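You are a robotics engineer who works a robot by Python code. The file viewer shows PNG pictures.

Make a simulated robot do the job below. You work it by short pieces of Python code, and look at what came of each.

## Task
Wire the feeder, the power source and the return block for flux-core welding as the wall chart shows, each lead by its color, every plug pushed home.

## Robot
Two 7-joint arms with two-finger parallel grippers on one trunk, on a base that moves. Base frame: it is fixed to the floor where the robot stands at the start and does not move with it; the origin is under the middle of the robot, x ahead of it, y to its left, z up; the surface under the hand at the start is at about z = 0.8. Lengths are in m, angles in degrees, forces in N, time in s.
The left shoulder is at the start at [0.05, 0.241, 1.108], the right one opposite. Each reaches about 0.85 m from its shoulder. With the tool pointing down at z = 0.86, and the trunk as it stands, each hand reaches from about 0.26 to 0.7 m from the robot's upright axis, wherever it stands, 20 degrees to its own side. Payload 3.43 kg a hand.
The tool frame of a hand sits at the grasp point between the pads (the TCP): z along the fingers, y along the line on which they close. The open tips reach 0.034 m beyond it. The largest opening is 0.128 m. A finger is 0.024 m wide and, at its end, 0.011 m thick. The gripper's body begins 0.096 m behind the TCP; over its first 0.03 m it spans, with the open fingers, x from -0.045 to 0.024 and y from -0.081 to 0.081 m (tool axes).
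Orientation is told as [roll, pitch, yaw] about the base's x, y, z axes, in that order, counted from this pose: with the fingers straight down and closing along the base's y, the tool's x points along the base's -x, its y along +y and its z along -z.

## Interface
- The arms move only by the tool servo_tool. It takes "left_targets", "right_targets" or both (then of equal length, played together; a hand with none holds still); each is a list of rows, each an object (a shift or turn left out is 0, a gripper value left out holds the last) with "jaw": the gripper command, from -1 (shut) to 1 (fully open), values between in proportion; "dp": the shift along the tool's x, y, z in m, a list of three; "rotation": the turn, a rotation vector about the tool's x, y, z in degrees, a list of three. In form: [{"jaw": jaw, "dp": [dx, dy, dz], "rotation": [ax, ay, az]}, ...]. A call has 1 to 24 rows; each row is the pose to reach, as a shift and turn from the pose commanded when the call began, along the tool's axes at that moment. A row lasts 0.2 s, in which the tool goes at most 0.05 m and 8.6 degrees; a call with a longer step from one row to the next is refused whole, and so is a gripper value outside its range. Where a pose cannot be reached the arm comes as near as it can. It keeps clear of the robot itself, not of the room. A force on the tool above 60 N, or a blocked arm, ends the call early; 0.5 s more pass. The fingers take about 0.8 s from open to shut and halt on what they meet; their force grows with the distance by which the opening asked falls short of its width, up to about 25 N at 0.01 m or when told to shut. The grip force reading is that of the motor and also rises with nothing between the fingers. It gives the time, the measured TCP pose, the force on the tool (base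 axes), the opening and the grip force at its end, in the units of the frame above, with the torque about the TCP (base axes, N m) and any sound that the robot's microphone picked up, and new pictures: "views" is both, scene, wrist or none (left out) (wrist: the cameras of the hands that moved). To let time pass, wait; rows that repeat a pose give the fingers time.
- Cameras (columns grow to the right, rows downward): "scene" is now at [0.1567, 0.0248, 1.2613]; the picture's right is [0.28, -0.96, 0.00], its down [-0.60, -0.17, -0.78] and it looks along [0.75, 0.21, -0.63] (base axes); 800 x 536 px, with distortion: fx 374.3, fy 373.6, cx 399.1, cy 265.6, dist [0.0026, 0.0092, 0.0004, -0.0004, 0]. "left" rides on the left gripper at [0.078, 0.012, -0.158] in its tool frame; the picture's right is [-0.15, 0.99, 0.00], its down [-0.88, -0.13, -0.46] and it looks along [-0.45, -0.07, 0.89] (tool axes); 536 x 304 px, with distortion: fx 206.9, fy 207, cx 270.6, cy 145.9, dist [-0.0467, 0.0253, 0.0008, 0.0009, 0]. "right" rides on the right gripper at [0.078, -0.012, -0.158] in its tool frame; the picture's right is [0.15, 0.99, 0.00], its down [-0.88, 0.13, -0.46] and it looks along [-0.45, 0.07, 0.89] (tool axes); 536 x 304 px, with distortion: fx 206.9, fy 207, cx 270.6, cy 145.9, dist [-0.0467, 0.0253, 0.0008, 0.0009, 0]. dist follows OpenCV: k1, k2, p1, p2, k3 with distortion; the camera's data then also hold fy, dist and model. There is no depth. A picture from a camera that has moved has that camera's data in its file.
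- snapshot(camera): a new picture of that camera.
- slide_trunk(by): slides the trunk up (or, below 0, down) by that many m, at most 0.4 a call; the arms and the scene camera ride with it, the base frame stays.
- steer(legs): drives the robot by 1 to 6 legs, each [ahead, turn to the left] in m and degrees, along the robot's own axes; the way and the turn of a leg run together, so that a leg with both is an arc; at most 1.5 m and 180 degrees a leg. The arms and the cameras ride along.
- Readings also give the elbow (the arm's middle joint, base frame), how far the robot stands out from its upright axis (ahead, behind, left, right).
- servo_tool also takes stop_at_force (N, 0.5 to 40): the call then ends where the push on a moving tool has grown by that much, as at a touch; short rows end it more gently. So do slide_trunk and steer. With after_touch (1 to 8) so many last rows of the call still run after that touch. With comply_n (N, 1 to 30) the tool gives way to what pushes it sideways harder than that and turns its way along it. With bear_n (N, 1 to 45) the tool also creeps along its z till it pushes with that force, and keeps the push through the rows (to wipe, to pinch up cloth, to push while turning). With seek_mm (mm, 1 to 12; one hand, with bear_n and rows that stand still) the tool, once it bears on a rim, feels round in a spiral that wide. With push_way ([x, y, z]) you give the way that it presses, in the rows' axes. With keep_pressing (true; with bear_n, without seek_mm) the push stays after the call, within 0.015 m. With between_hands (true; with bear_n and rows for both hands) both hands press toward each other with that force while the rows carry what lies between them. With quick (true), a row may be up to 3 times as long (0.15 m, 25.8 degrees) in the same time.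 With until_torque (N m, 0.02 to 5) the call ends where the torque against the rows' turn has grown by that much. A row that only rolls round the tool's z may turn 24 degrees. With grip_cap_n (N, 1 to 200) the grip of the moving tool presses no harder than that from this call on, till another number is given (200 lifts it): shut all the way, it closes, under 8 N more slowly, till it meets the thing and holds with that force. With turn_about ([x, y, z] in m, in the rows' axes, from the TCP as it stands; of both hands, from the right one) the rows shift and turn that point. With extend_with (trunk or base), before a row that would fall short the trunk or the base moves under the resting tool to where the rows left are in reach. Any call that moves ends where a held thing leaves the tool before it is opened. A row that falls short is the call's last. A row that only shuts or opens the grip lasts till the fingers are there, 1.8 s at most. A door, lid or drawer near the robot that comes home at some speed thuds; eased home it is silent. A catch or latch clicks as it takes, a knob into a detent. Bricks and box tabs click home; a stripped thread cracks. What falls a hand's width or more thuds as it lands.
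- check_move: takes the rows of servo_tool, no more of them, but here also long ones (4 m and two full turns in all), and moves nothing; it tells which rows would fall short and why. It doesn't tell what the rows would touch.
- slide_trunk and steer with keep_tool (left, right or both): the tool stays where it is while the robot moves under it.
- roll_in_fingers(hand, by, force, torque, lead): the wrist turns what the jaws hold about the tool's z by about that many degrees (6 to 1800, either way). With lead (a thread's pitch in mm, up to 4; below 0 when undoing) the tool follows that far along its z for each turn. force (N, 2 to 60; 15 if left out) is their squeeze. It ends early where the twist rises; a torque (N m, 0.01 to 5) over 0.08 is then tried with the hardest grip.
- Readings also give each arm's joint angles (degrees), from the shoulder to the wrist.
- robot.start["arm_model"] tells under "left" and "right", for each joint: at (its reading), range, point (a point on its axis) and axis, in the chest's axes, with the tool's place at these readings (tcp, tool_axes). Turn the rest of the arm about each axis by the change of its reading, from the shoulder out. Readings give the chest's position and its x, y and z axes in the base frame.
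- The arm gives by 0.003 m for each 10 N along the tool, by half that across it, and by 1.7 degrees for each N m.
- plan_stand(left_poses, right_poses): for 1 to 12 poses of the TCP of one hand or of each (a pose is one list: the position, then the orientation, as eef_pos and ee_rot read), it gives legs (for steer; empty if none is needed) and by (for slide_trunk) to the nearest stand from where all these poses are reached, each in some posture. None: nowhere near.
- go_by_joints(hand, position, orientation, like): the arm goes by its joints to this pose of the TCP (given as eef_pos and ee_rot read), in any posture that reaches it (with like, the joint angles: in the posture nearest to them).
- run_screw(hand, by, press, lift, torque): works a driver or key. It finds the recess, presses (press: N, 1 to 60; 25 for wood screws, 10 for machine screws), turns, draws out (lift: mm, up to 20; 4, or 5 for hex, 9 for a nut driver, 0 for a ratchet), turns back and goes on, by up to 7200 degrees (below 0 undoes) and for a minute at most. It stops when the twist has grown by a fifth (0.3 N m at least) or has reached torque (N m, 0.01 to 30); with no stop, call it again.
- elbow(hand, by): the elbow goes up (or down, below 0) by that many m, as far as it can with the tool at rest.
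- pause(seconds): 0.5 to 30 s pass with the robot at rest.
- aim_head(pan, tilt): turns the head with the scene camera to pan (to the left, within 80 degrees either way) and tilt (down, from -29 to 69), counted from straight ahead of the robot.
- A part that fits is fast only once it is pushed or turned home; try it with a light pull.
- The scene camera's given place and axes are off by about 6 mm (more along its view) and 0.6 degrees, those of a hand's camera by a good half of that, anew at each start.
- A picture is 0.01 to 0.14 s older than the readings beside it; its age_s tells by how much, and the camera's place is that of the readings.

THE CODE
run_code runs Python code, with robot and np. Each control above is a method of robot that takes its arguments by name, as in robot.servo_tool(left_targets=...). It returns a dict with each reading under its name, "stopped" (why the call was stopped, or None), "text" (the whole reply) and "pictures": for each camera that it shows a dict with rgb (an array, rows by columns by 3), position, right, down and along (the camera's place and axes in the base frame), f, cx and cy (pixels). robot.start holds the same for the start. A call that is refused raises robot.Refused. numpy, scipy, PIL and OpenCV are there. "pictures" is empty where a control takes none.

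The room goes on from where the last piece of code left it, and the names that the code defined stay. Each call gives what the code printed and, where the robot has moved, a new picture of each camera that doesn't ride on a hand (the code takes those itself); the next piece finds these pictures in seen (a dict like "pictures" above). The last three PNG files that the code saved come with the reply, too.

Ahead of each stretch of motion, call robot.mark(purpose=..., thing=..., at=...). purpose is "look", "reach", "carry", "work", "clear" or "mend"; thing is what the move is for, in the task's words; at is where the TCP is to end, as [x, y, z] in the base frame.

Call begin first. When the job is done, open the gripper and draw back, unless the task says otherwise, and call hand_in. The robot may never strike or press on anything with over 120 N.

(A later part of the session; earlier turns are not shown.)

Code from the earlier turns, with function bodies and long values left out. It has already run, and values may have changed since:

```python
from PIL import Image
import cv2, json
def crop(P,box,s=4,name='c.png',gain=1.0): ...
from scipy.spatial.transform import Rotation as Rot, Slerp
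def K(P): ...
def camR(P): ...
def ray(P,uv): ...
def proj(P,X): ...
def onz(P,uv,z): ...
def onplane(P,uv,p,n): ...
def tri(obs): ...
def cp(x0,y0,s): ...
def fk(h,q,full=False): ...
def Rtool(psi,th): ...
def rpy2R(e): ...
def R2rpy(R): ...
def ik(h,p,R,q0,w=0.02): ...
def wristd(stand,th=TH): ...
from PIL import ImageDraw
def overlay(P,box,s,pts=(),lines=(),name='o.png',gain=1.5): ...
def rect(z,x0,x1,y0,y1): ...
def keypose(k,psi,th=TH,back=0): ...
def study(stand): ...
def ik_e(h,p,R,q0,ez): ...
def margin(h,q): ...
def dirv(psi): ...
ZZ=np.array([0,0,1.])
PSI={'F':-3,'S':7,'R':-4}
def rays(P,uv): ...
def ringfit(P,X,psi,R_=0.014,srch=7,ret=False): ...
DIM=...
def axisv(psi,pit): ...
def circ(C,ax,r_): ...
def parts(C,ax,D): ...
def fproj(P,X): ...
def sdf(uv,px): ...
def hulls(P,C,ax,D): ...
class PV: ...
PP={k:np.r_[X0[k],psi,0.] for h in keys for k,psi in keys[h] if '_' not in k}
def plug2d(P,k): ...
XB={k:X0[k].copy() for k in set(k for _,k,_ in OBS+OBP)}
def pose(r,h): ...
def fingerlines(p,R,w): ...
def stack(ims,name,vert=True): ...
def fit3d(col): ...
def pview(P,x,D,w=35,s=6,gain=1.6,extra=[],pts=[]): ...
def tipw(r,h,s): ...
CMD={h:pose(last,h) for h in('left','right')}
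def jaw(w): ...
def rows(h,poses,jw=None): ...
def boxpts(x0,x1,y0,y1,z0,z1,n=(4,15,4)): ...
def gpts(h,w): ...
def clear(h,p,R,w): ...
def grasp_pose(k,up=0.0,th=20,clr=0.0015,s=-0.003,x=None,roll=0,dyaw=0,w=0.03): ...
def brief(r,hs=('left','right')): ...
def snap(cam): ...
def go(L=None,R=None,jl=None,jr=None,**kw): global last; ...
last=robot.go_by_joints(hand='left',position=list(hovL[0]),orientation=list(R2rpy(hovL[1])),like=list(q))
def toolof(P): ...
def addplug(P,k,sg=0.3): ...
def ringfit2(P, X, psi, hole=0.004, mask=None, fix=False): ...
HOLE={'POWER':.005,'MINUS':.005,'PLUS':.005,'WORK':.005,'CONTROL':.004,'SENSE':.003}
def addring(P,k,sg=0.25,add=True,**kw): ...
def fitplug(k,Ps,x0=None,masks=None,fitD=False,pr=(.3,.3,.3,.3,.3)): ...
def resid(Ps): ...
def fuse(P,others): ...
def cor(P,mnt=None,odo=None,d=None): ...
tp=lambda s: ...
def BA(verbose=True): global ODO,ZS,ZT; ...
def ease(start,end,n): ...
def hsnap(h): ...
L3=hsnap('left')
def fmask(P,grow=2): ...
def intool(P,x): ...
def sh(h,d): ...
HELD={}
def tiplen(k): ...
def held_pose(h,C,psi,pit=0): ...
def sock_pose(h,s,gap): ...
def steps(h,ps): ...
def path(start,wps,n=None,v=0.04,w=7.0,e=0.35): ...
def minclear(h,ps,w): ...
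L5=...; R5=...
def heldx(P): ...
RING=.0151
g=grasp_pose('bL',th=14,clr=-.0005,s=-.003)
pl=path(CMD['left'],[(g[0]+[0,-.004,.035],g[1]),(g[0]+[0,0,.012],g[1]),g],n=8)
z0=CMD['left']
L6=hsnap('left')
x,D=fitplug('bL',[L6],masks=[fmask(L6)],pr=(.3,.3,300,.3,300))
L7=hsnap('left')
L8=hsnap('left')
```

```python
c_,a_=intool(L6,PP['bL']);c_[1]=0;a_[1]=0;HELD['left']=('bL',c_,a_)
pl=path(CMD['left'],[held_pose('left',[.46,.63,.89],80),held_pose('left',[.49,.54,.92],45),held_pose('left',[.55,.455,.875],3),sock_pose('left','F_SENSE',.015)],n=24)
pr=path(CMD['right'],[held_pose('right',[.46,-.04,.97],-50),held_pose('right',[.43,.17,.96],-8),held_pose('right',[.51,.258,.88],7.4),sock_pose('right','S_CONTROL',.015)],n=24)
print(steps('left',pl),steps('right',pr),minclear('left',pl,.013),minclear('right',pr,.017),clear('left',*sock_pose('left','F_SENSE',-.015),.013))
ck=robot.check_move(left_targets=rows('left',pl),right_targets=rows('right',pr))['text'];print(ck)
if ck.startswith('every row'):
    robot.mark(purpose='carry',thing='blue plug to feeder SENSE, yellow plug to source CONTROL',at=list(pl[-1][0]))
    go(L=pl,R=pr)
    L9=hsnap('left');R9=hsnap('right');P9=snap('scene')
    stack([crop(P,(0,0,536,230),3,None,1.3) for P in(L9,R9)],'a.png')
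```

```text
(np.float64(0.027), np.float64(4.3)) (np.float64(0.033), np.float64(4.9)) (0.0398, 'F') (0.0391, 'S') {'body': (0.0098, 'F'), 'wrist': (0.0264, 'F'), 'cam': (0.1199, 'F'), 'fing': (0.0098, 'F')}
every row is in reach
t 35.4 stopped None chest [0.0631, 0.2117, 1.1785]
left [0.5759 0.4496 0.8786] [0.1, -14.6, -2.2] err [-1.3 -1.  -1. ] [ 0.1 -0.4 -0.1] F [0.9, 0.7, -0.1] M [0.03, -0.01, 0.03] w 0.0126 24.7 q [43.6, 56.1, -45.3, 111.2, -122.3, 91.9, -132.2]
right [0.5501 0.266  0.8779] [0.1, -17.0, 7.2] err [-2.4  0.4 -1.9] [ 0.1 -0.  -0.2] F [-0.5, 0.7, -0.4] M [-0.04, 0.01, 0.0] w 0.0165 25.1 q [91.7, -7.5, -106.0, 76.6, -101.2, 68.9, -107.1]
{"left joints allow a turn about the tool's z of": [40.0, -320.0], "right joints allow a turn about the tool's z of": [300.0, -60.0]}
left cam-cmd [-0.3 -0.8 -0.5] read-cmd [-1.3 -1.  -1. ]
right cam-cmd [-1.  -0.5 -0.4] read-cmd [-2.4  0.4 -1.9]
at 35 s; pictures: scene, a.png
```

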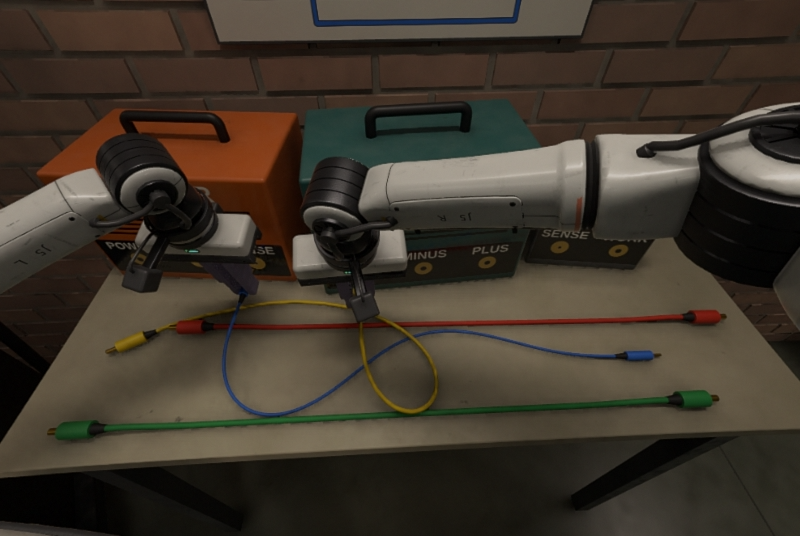

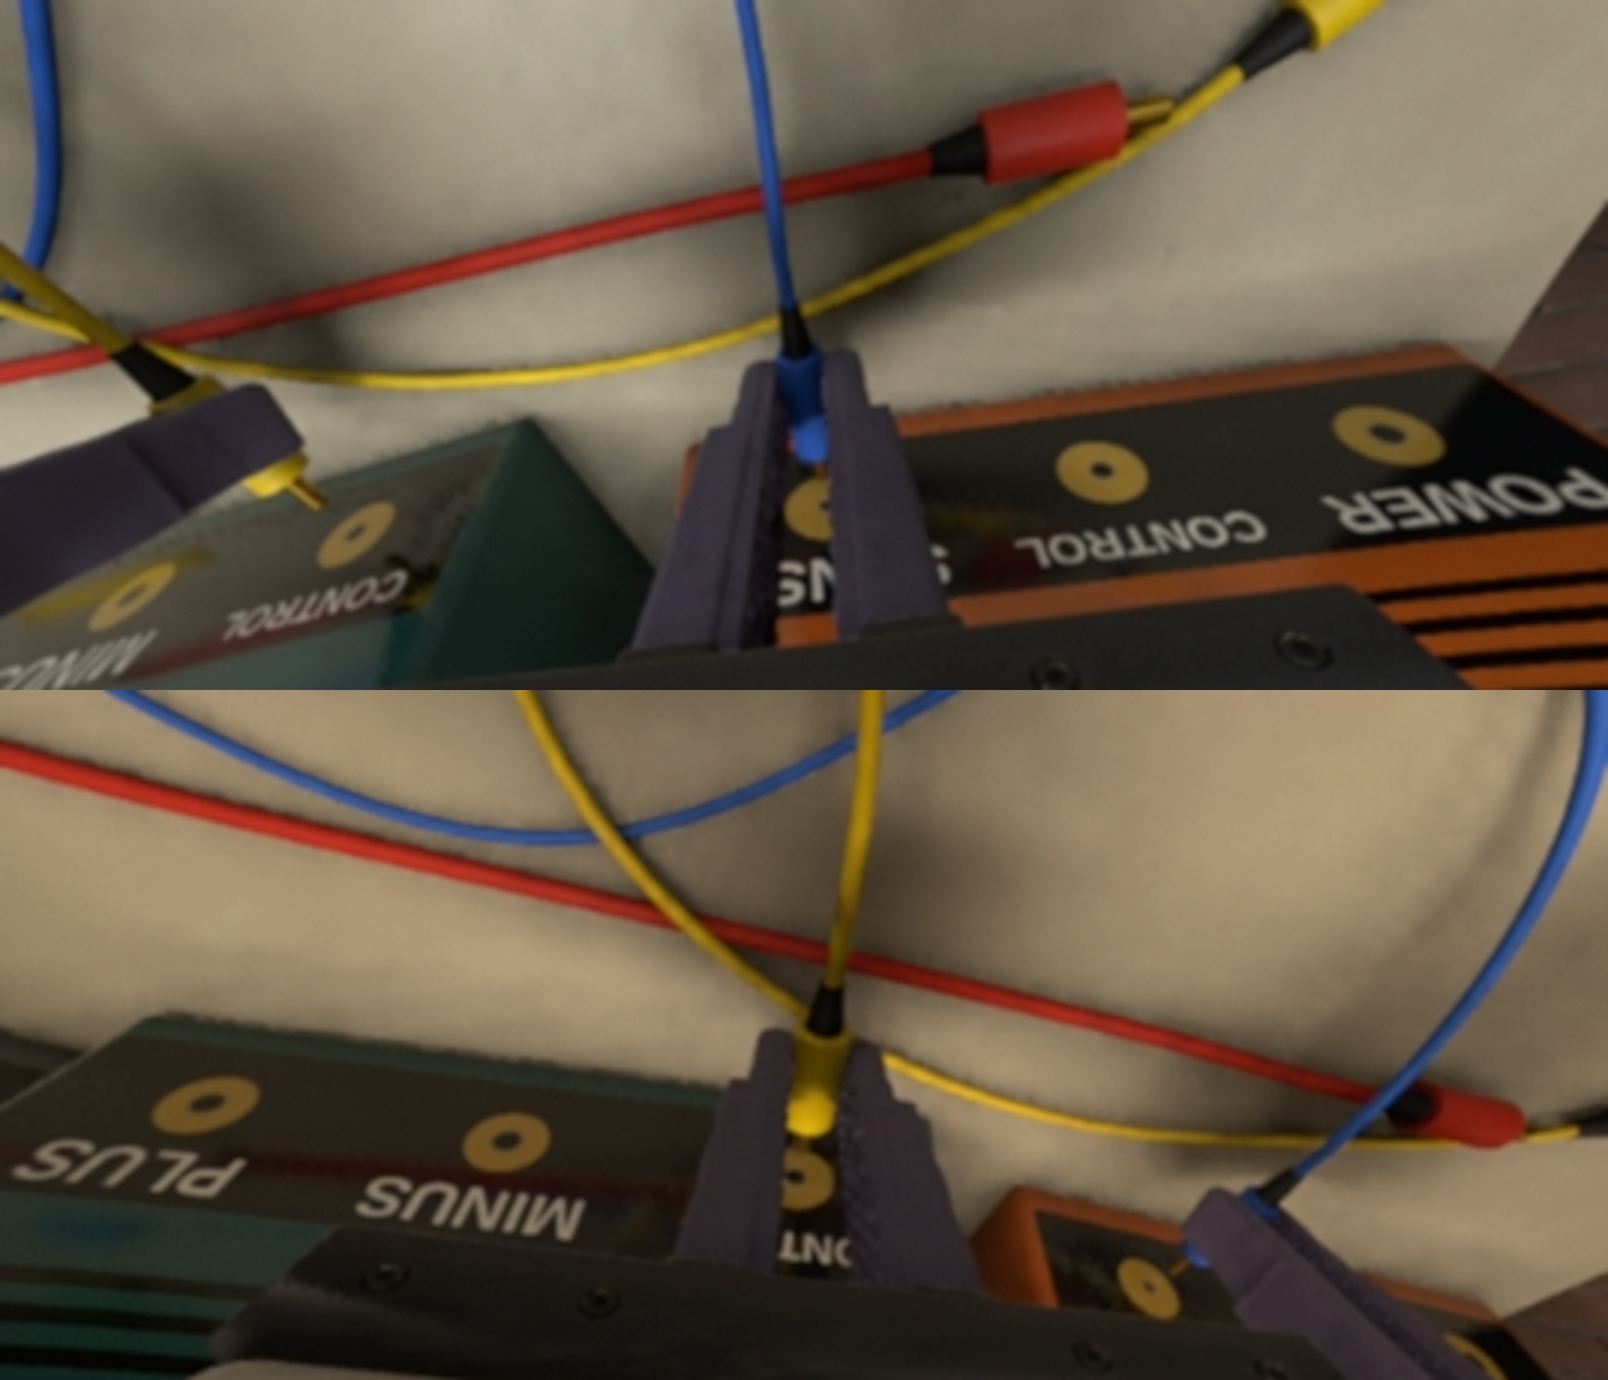

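```python
for k in('F_POWER','F_CONTROL','S_CONTROL'): addring(L9,k,.15)
for k in('S_PLUS','S_MINUS','F_SENSE'): addring(R9,k,.15)
BA(False)
def align(P,s):
    x=heldx(P);tip=x[:3]+axisv(*x[3:])*tiplen(HELD[P['cam']][0]);n=dirv(PSI[s[0]]);d=XB[s]-tip
    print(s,'gap,left,up mm',np.round([d@n*1e3,d@np.cross(ZZ,n)*1e3,d[2]*1e3],1),'yaw,pitch',round(x[3]-PSI[s[0]],1),round(x[4],1),'true-cmd',np.round((cor(P)['tool'][0]-CMD[P['cam']][0])*1e3,1));return d
def aview(Pv,Ph,s,w=45,sc=9,lines=True,gain=1.6):
    x=heldx(Ph);Q=cor(Pv);n=dirv(PSI[s[0]]);cl=lambda X:np.r_[X,X[:1]]
    u=proj(Q,x[:3]+n*.012).astype(int)
    return overlay(Q,(u[0]-w,u[1]-w,u[0]+w,u[1]+w),sc,lines=hulls(Q,x[:3],axisv(*x[3:]),DIM[HELD[Ph['cam']][0][0]])[:3]+[cl(circ(XB[s],n,RING)),cl(circ(XB[s],n,HOLE[s[2:]]))] if lines else [],name=None,gain=gain)
dL=align(L9,'F_SENSE');dR=align(R9,'S_CONTROL')
stack([aview(L9,L9,'F_SENSE'),aview(R9,L9,'F_SENSE')],'a.png',False)
stack([aview(R9,R9,'S_CONTROL'),aview(L9,R9,'S_CONTROL')],'b.png',False)
```

```text
left F_POWER d mm [0.  0.4 0. ] [15.2  5.2] 2.2
left F_CONTROL d mm [-0.  -0.1 -0.2] [15.2  3.8] 1.5
left S_CONTROL d mm [ 0.1 -0.4  0.6] [15.   3.3] 1.5
right S_PLUS d mm [ 0.1 -0.5  1.2] [15.   5.1] 1.4
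right S_MINUS d mm [ 0.1 -0.4  1.1] [15.2  5.1] 1.4
right F_SENSE d mm [-0.  -0.7  0.4] [15.3  1.5] 2.7
scene [ 3.2  3.2 -6.3] [0.05 0.23 0.29] [1.  1.  0.6]
left [ 2.  -1.3  9. ] [-0.13  0.15  0.04] [0.5 0.6 0.6]
right [-0.7  3.7 -0.4] [-0.13  0.01 -0.  ] [0.5 0.7 0.7]
zt 0.8005 0.0008 zs 0.8505 rms 0.48 {'F': -2.09, 'S': 7.39, 'R': -4.62}
F_SENSE gap,left,up mm [14.9  0.3  0.9] yaw,pitch -0.1 0.3 true-cmd [-0.3 -0.4 -0.9]
S_CONTROL gap,left,up mm [16.2 -0.5  1.5] yaw,pitch -0.1 -0.0 true-cmd [-1.4  0.4 -1.2]
at 35 s; pictures: a.png, b.png
```

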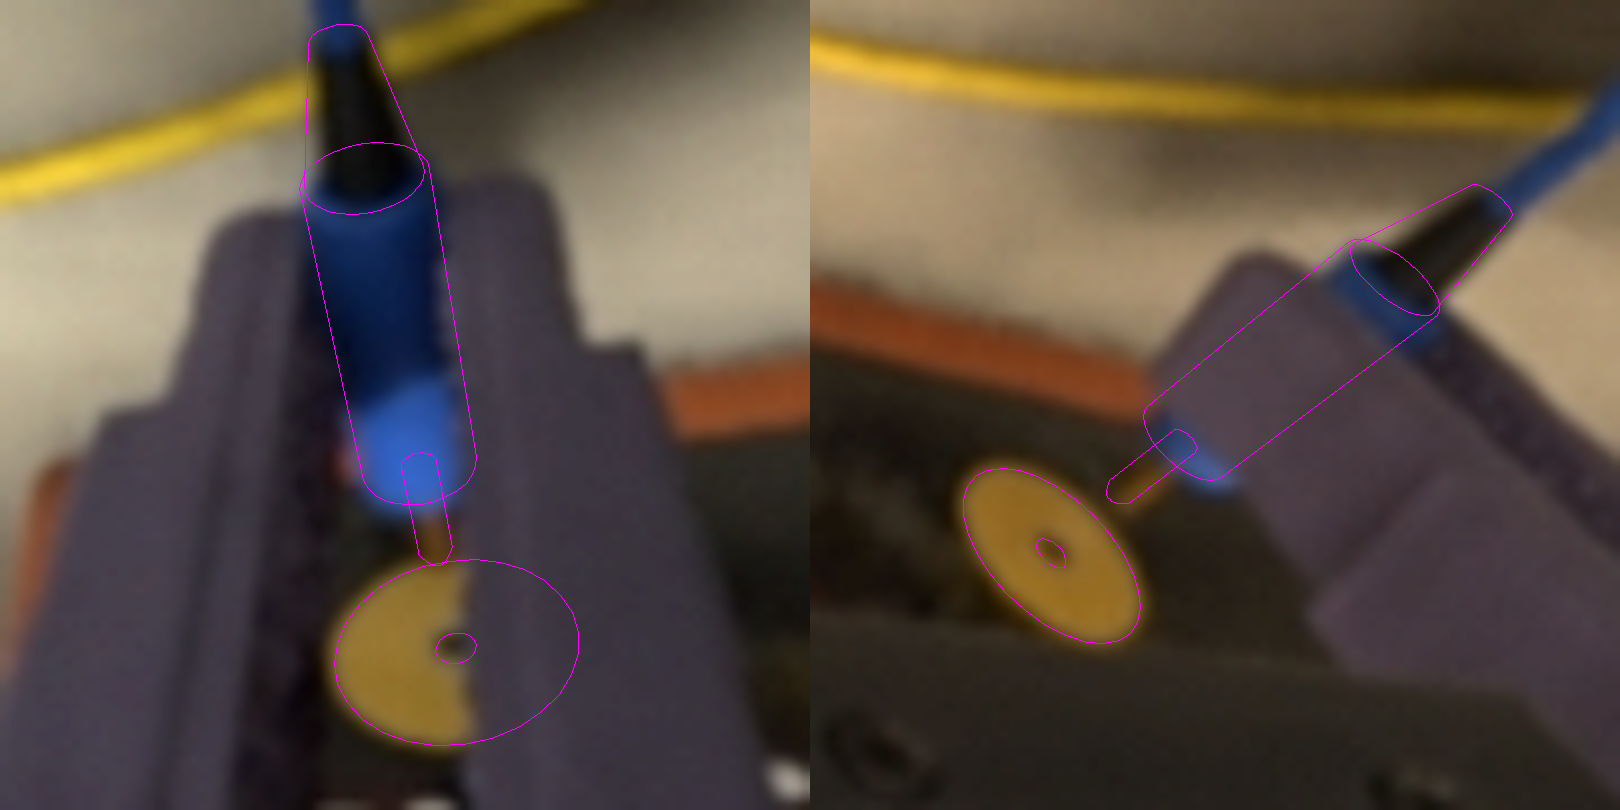

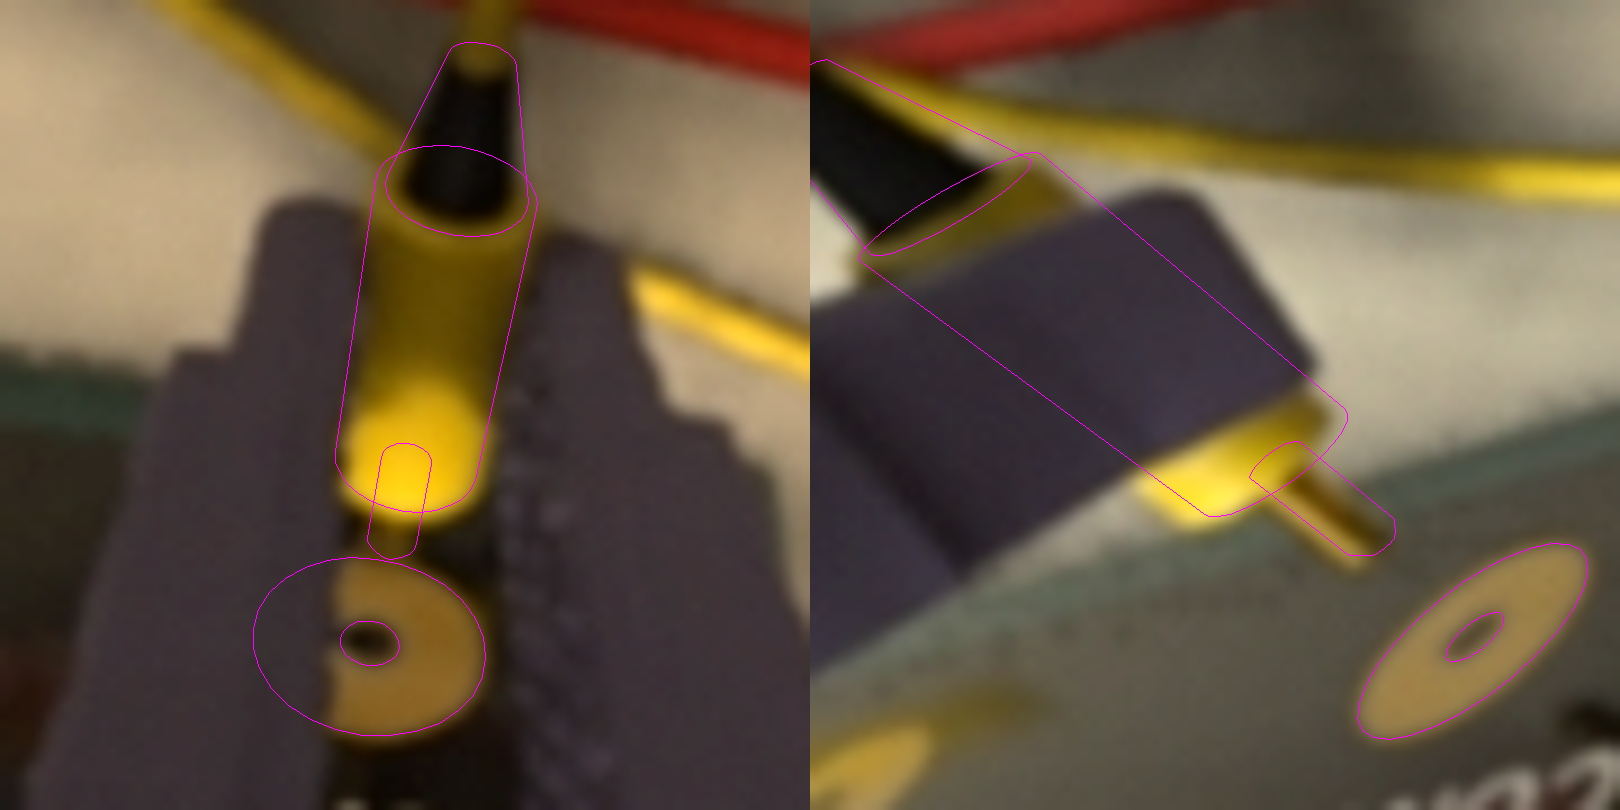

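```python
def keyp(Ph):
    x=heldx(Ph);D=DIM[HELD[Ph['cam']][0][0]];ax=axisv(*x[3:]);return x[:3]+ax*(D[1]/2+D[3]),x[:3]-ax*(D[1]/2+D[4])
def zoom(Pv,X,w=10,sc=20,gain=2.0,Ph=None):
    Q=cor(Pv);u=proj(Q,X);M=np.array([[sc,0,w*sc-u[0]*sc],[0,sc,w*sc-u[1]*sc]],float)
    im=cv2.warpAffine(np.clip(Q['rgb']*gain,0,255).astype(np.uint8),M,(2*w*sc,2*w*sc),flags=cv2.INTER_CUBIC);im=Image.fromarray(im);d=ImageDraw.Draw(im);c0=w*sc
    d.line([c0-6,c0,c0+6,c0],fill=(0,255,255));d.line([c0,c0-6,c0,c0+6],fill=(0,255,255))
    if Ph is not None:
        x=heldx(Ph)
        for Ln in hulls(Q,x[:3],axisv(*x[3:]),DIM[HELD[Ph['cam']][0][0]])[:3]: d.line([tuple(v) for v in (proj(Q,Ln)-u)*sc+c0],fill=(255,0,255))
    return im
stack([stack([zoom(Pv,keyp(Ph)[i],Ph=Ph) for Pv,Ph in((L8,L8),(R9,L9),(R5,R5),(L9,R9))],None,False) for i in(0,1)],'a.png')
for Pv,Ph in((L9,L9),(R9,L9),(R9,R9),(L9,R9)):
    for X in keyp(Ph):
        Q=cor(Pv);n=dirv(heldx(Ph)[3]);print(Pv['cam'],Ph['cam'],[np.round((proj(Q,X+d*1e-3)-proj(Q,X))*20,1).tolist() for d in(n,np.cross(ZZ,n),ZZ)])
```

```text
left left [[2.5, 13.1], [18.7, -2.4], [0.9, 13.4]]
left left [[4.0, 20.8], [23.5, -3.5], [0.2, 11.8]]
right left [[-10.2, 7.8], [12.4, 2.9], [5.5, 12.8]]
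right left [[-14.5, 11.2], [14.2, 4.1], [9.3, 13.3]]
right right [[-2.3, 12.4], [17.8, 2.3], [-1.0, 12.9]]
right right [[-3.7, 19.6], [22.4, 3.3], [-0.4, 11.9]]
left right [[14.8, 11.9], [14.8, -4.3], [-10.2, 13.7]]
left right [[24.9, 18.7], [18.4, -6.4], [-19.6, 12.8]]
at 35 s; pictures: a.png
```

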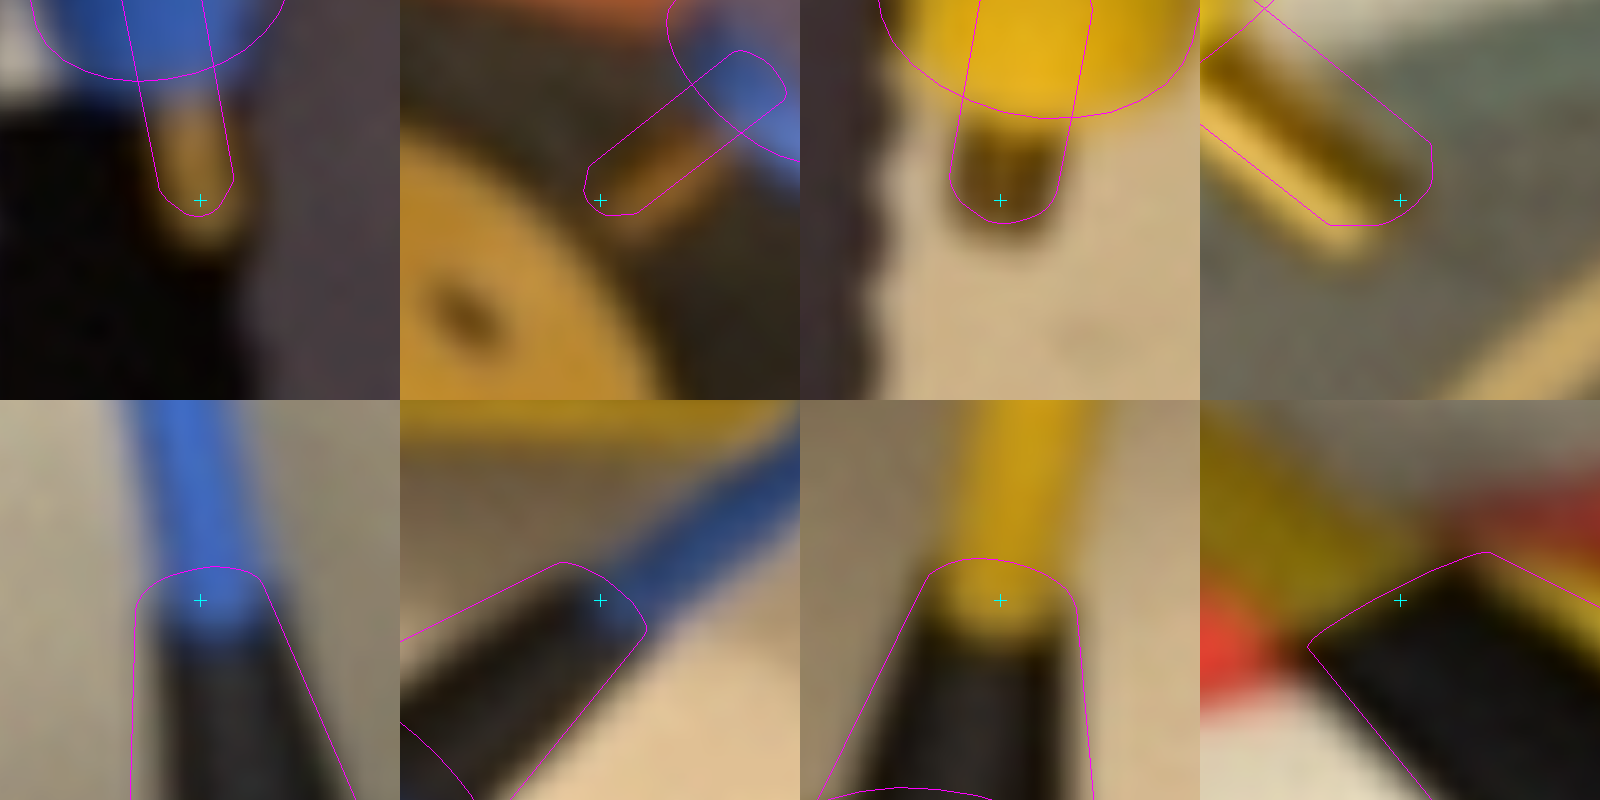

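```python
def adjust(P,tip_up,boot_up,tip_left=0,boot_left=0,fwd=0):
    h=P['cam'];k=HELD[h][0];T,B=keyp(P);n=dirv(heldx(P)[3]);e=np.cross(ZZ,n)
    T=T+(ZZ*tip_up+e*tip_left+n*fwd)*1e-3;B=B+(ZZ*boot_up+e*boot_left+n*fwd)*1e-3;ax=(T-B)/np.linalg.norm(T-B);p,R=cor(P)['tool']
    HELD[h]=(k,R.T@(T-ax*tiplen(k)-p),R.T@ax)
adjust(L9,2.0,.4,.1);adjust(R9,1.4,.4)
for h,P in(('left',L9),('right',R9)): CMD[h]=cor(P)['tool']
def depth(h,s,r=None):
    p,R=pose(r or last,h);k,c_,a_=HELD[h];n=dirv(PSI[s[0]]);d=p+R@(c_+a_*tiplen(k))-XB[s];return np.round([d@n*1e3,d@np.cross(ZZ,n)*1e3,d[2]*1e3],1)
def push(h,s,gaps,F):
    ps=[sock_pose(h,s,g*1e-3) for g in gaps]
    go(**{h[0].upper():ps},stop_at_force=F);d=depth(h,s);print('depth',d)
    if last['stopped']: CMD[h]=sock_pose(h,s,-d[0]*1e-3)
    return d
robot.mark(purpose='work',thing='yellow plug into source CONTROL',at=list(sock_pose('right','S_CONTROL',-.015)[0]))
push('right','S_CONTROL',[11,7,4,2,0,-2,-4,-6,-8,-10,-12,-14,-16,-18],7)
R10=hsnap('right');L10=hsnap('left')
stack([aview(R10,R10,'S_CONTROL',lines=False),aview(L10,R10,'S_CONTROL',lines=False)],'b.png',False)
```

```text
t 38.6 stopped stopped in row 13 (right hand): the force on the tool changed by as much as was asked; the commanded pose now lies on the row's line, as far along as the tool got chest [0.0633, 0.2118, 1.1785]
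right [0.579  0.2698 0.8795] [0.0, -15.9, 7.8] err [-6.5 -0.   0.2] [-0.   0.2  0.4] F [-1.1, 0.7, -2.7] M [0.0, 0.15, 0.03] w 0.0165 24.2 q [90.4, -10.0, -104.9, 67.1, -98.4, 69.0, -115.2]
{"right joints allow a turn about the tool's z of": [300.0, -50.0], 'stopped in row 13 (right hand)': "the force on the tool changed by as much as was asked; the commanded pose now lies on the row's line, as far along as the tool got"}
depth [11.4  1.1  0. ]
right cam-cmd [-0.5 -0.2  1.5] read-cmd [0.  0.8 0.2]
left cam-cmd [-0.2 -0.5 -0. ] read-cmd [-1.  -0.3  0.1]
at 39 s; pictures: scene, b.png
```

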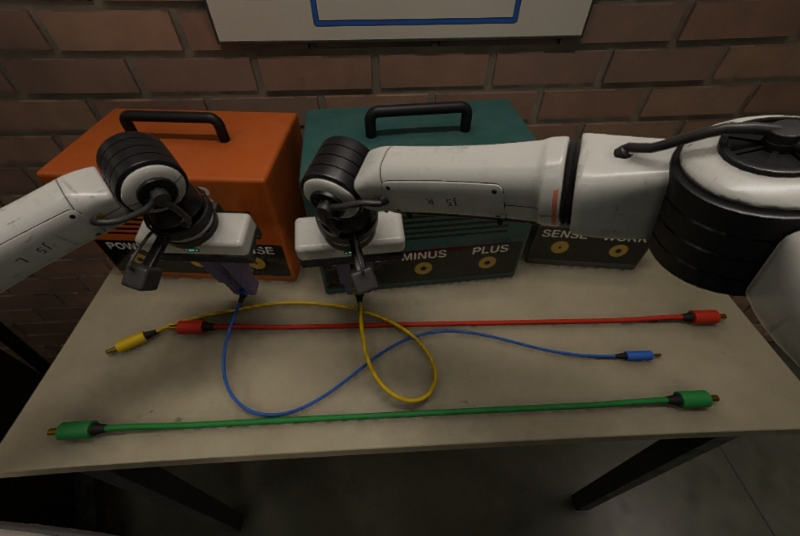

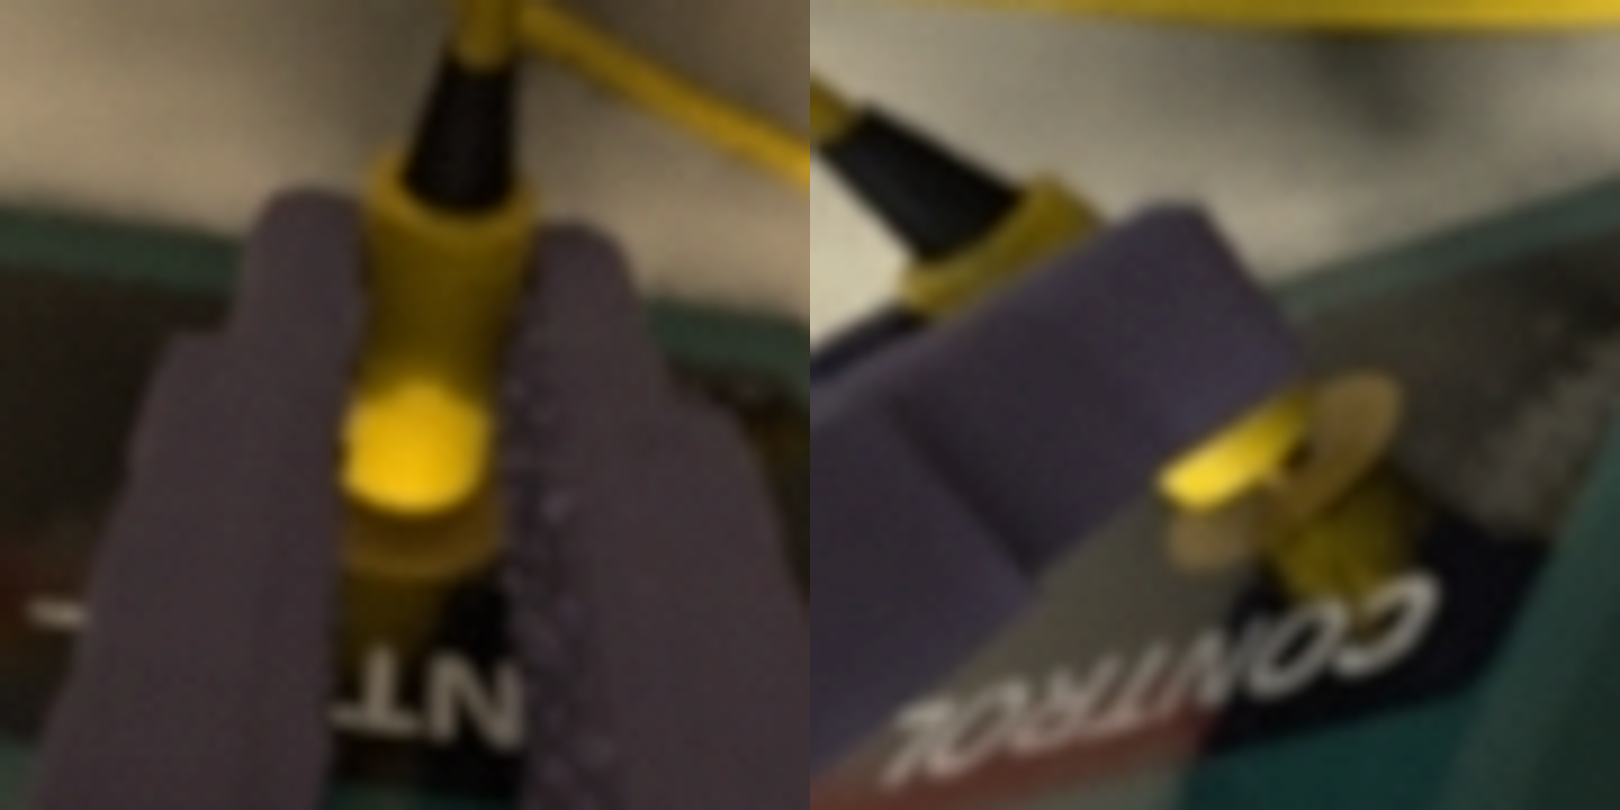

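```python
def press(h,s,ds,F,off=(0,0)):
    n=dirv(PSI[s[0]]);o=(np.cross(ZZ,n)*off[0]+ZZ*off[1])*1e-3
    go(**{h[0].upper():[sh(h,n*d*1e-3+o) for d in ds]},stop_at_force=F);d=depth(h,s);print('depth',d)
    if last['stopped']: CMD[h]=sock_pose(h,s,-d[0]*1e-3)
    return d
press('right','S_CONTROL',[1.5,3,4.5,6,7.5,9,10.5,12],20,off=(0,-.5))
print(last['text'])
R11=hsnap('right');L11=hsnap('left')
stack([aview(R11,R10,'S_CONTROL',lines=False),aview(L11,R10,'S_CONTROL',lines=False)],'b.png',False)
```

```text
t 40.6 stopped None chest [0.0622, 0.2127, 1.1784]
right [0.5843 0.2689 0.8799] [-0.3, -15.1, 7.7] err [-6.6 -1.6  1.1] [-0.4  1.   0.2] F [-13.6, -5.3, 1.3] M [-0.15, 0.3, -0.13] w 0.0169 24.8 q [89.9, -11.4, -104.5, 63.3, -97.2, 69.7, -117.9]
{"right joints allow a turn about the tool's z of": [300.0, -50.0], 'heard': 'snap'}
depth [16.1 -0.7 -0.2]
clock: 40.6
left_eef_pos: [0.5755, 0.45, 0.88]
left_ee_rot: [0.1, -14.1, -2.3]
left_ft_force: [0.7, -0.3, -0.7]
left_moment: [-0.01, 0.0, 0.0]
left_width: 0.0126
left_gripper_force: 24.9
left_joint angles: [43.9, 55.9, -45.3, 110.8, -121.9, 92.4, -132.3]
left_elbow: [0.321, 0.6724, 1.0564]
right_eef_pos: [0.5843, 0.2689, 0.8799]
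right_ee_rot: [-0.3, -15.1, 7.7]
right_ft_force: [-13.6, -5.3, 1.3]
right_moment: [-0.15, 0.3, -0.13]
right_width: 0.0169
right_gripper_force: 24.8
right_joint angles: [89.9, -11.4, -104.5, 63.3, -97.2, 69.7, -117.9]
right_elbow: [0.3876, 0.0057, 1.1695]
right joints allow a turn about the tool's z of: [300.0, -50.0]
trunk travel left (down, up): [-0.35, 0.052]
robot x, y, heading: [0.0579, 0.2094, -8.1]
stands out: [0.532, 0.28, 0.563, 0.301]
chest position: [0.0622, 0.2127, 1.1784]
chest axes: [[0.9898, -0.1427, 0.0014], [0.1427, 0.9898, 0.0007], [-0.0015, -0.0005, 1.0]]
head pan, tilt: [9.1, 48.0]
heard: snap
right cam-cmd [0.1 1.  1. ] read-cmd [0. 0. 0.]
left cam-cmd [-0.8  0.7  1.9] read-cmd [-1.4 -0.2  1.3]
at 41 s; pictures: scene, b.png
```

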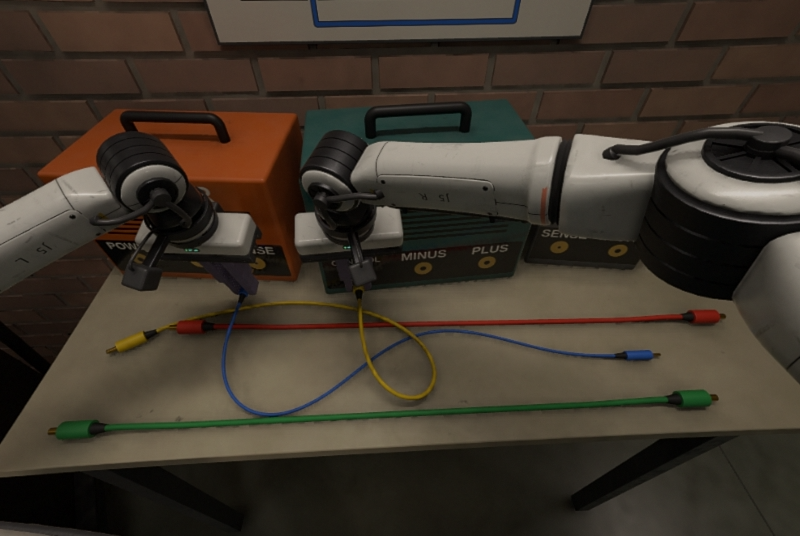

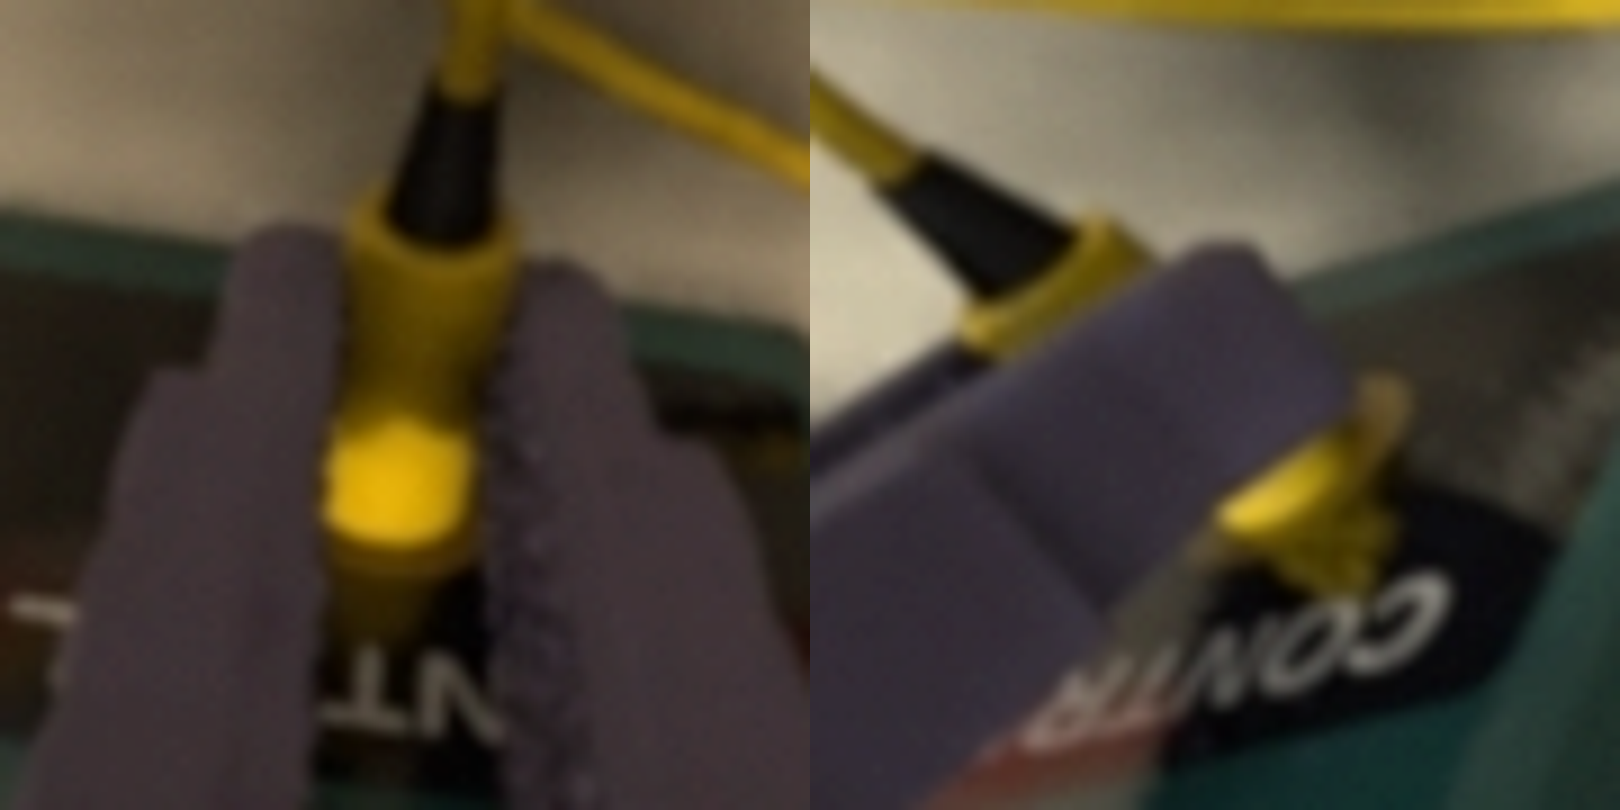

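```python
def go(L=None,R=None,jl=None,jr=None,**kw):
    global last
    a_={}
    if L: a_['left_targets']=rows('left',L,jl)
    if R: a_['right_targets']=rows('right',R,jr)
    last=robot.servo_tool(**a_,**kw)
    for h,X in(('left',L),('right',R)):
        if X: CMD[h]=X[-1]
    brief(last,[h for h,X in(('left',L),('right',R)) if X])
    for h,X in(('left',L),('right',R)):
        if X and last['stopped']: CMD[h]=pose(last,h)
    return last
def brief(r,hs=('left','right')):
    print('t',r['clock'],'stopped',r['stopped'])
    for h in hs:
        p,R=pose(r,h);print(h,p,r[h+'_ee_rot'],'err',np.round((p-CMD[h][0])*1e3,1),np.round(Rot.from_matrix(R@CMD[h][1].T).as_rotvec(degrees=True),1),'F',r[h+'_ft_force'],'M',r[h+'_moment'],'w',r[h+'_width'],r[h+'_gripper_force'],'q',r[h+'_joint angles'])
    ex={k:v for k,v in r.items() if k not in robot.start and 'allow' not in k and 'stopped' not in k}
    if ex: print(ex)
p,R=sock_pose('right','S_CONTROL',-.0234);CMD['right']=(p-ZZ*.0005,R)
n=dirv(PSI['S'])
go(R=[sh('right',-n*d*1e-3) for d in(4,7.5,8.7,8.7,8.7)]);print(depth('right','S_CONTROL'))
```

```text
t 41.7 stopped None
right [0.5842 0.2693 0.8798] [-0.1, -16.4, 7.7] err [ 2.  -0.1  1. ] [-0.1 -0.3  0.3] F [2.7, 0.7, -2.0] M [0.03, -0.03, 0.04] w 0.0169 25.5 q [90.3, -10.5, -105.0, 66.0, -98.8, 68.7, -115.6]
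{'left_mean force': [-0.26, -0.08, -0.46], 'right_mean force': [3.26, 1.08, -2.0]}
[16.8 -0.2  0.7]
at 42 s; pictures: scene
```

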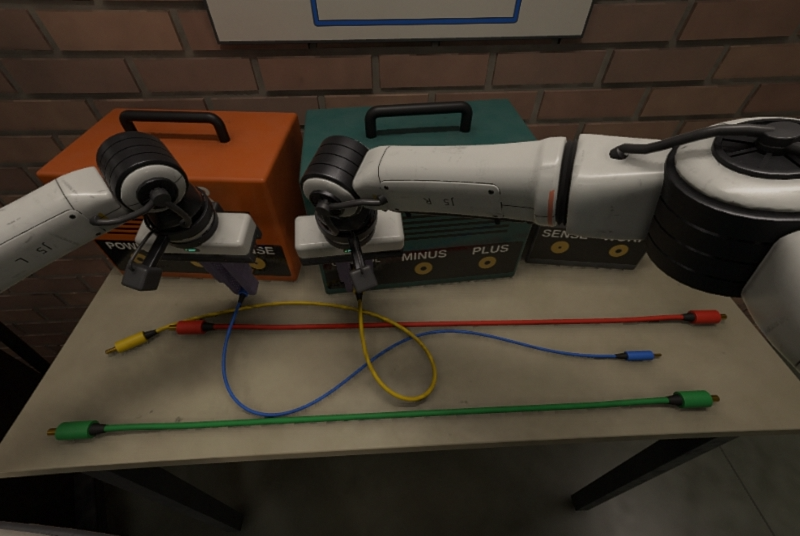

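```python
robot.mark(purpose='work',thing='blue plug into feeder SENSE',at=list(sock_pose('left','F_SENSE',-.016)[0]))
ps=[sock_pose('left','F_SENSE',g*1e-3) for g in(11,7,4,2,0,-2,-4,-6,-8)]
go(L=ps,R=[CMD['right']]*len(ps),jr=jaw(.04),stop_at_force=7);d=depth('left','F_SENSE');print(d)
if not last['stopped'] and d[0]>5:
    go(L=[sock_pose('left','F_SENSE',-g*1e-3) for g in(11,13.5,16,18,20,21.5,23)],stop_at_force=20);print(depth('left','F_SENSE'))
R12=hsnap('right');L12=hsnap('left')
stack([aview(L12,L12,'F_SENSE',lines=False),aview(R12,L12,'F_SENSE',lines=False)],'b.png',False)
```

```text
t 44.0 stopped stopped in row 9 (left hand): the force on the tool changed by as much as was asked; the commanded pose now lies on the row's line, as far along as the tool got
left [0.5942 0.4496 0.88  ] [-0.1, -12.7, -2.1] err [-6.3  0.1  1.1] [-0.1  0.2  0.1] F [0.4, 0.3, 2.4] M [0.01, -0.11, 0.01] w 0.0126 24.5 q [46.6, 53.2, -46.0, 105.4, -121.2, 93.4, -135.2]
right [0.5813 0.2691 0.8802] [-0.1, -16.4, 7.7] err [-0.9 -0.3  1.4] [-0.1 -0.3  0.3] F [-0.4, -0.4, -0.8] M [0.0, 0.0, 0.0] w 0.04 0.0 q [90.4, -10.4, -105.1, 66.5, -98.8, 68.7, -115.2]
[ 1.6 -0.1  1. ]
right cam-cmd [0.5 2.3 0.4] read-cmd [0. 0. 0.]
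left cam-cmd [ 0.9 -0.4  0.1] read-cmd [0. 0. 0.]
at 44 s; pictures: scene, b.png
```

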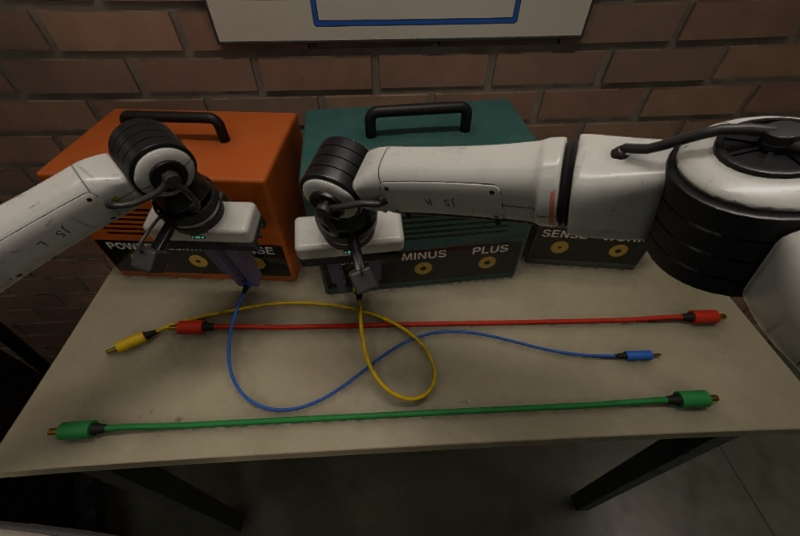

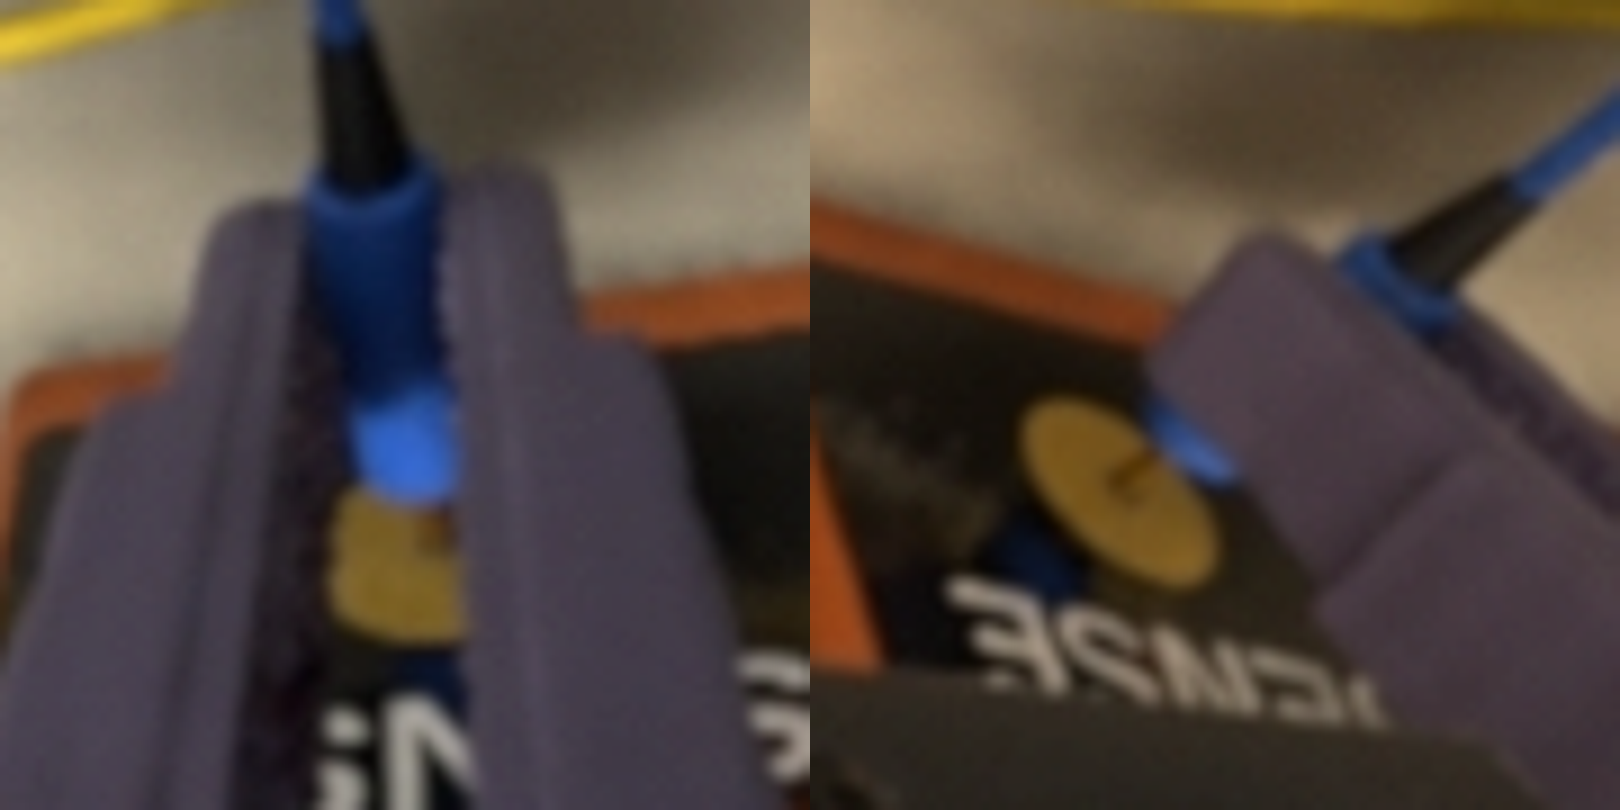

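```python
for k in('F_POWER','F_CONTROL'): addring(L12,k,.15)
for k in('S_PLUS','S_MINUS'): addring(R12,k,.15)
addring(R12,'F_SENSE',.3)
BA(False);align(L12,'F_SENSE')
print((cor(L12)['tool'][0]-sock_pose('left','F_SENSE',-.0016)[0])*1e3)
stack([stack([zoom(P,XB['F_SENSE'],20,16,Ph=Ph) for P in(L12,R12)],None,False) for Ph in(None,L12)],'a.png')
stack([crop(P,(235,85,305,165),8,None,1.6) for P in(L8,L9,L12)],'b.png',False)
```

```text
left F_POWER d mm [0.  0.1 0.4] [15.2  5. ] 2.5
left F_CONTROL d mm [0.  0.1 0.3] [15.2  3.8] 2.0
right S_PLUS d mm [-0.   0.3  1.1] [15.1  5.1] 1.6
right S_MINUS d mm [-0.   0.4  1. ] [15.2  5.1] 1.3
right F_SENSE d mm [-0.  -0.1  1. ] [15.3  0.4] 8.0
scene [ 3.2  3.2 -6.3] [0.06 0.23 0.29] [1.  1.  0.6]
left [ 2.1 -1.3  8.9] [-0.13  0.14  0.03] [0.5 0.6 0.6]
right [-0.9  3.6 -0.4] [-0.13  0.03  0.  ] [0.5 0.6 0.6]
zt 0.8006 0.0008 zs 0.8506 rms 0.47 {'F': -2.09, 'S': 7.38, 'R': -4.62}
F_SENSE gap,left,up mm [-2.   0.3 -0.7] yaw,pitch 0.0 -0.1 true-cmd [ 0.3 -0.2 -0.2]
[ 0.4038 -0.3313  0.7778]
at 44 s; pictures: a.png, b.png
```

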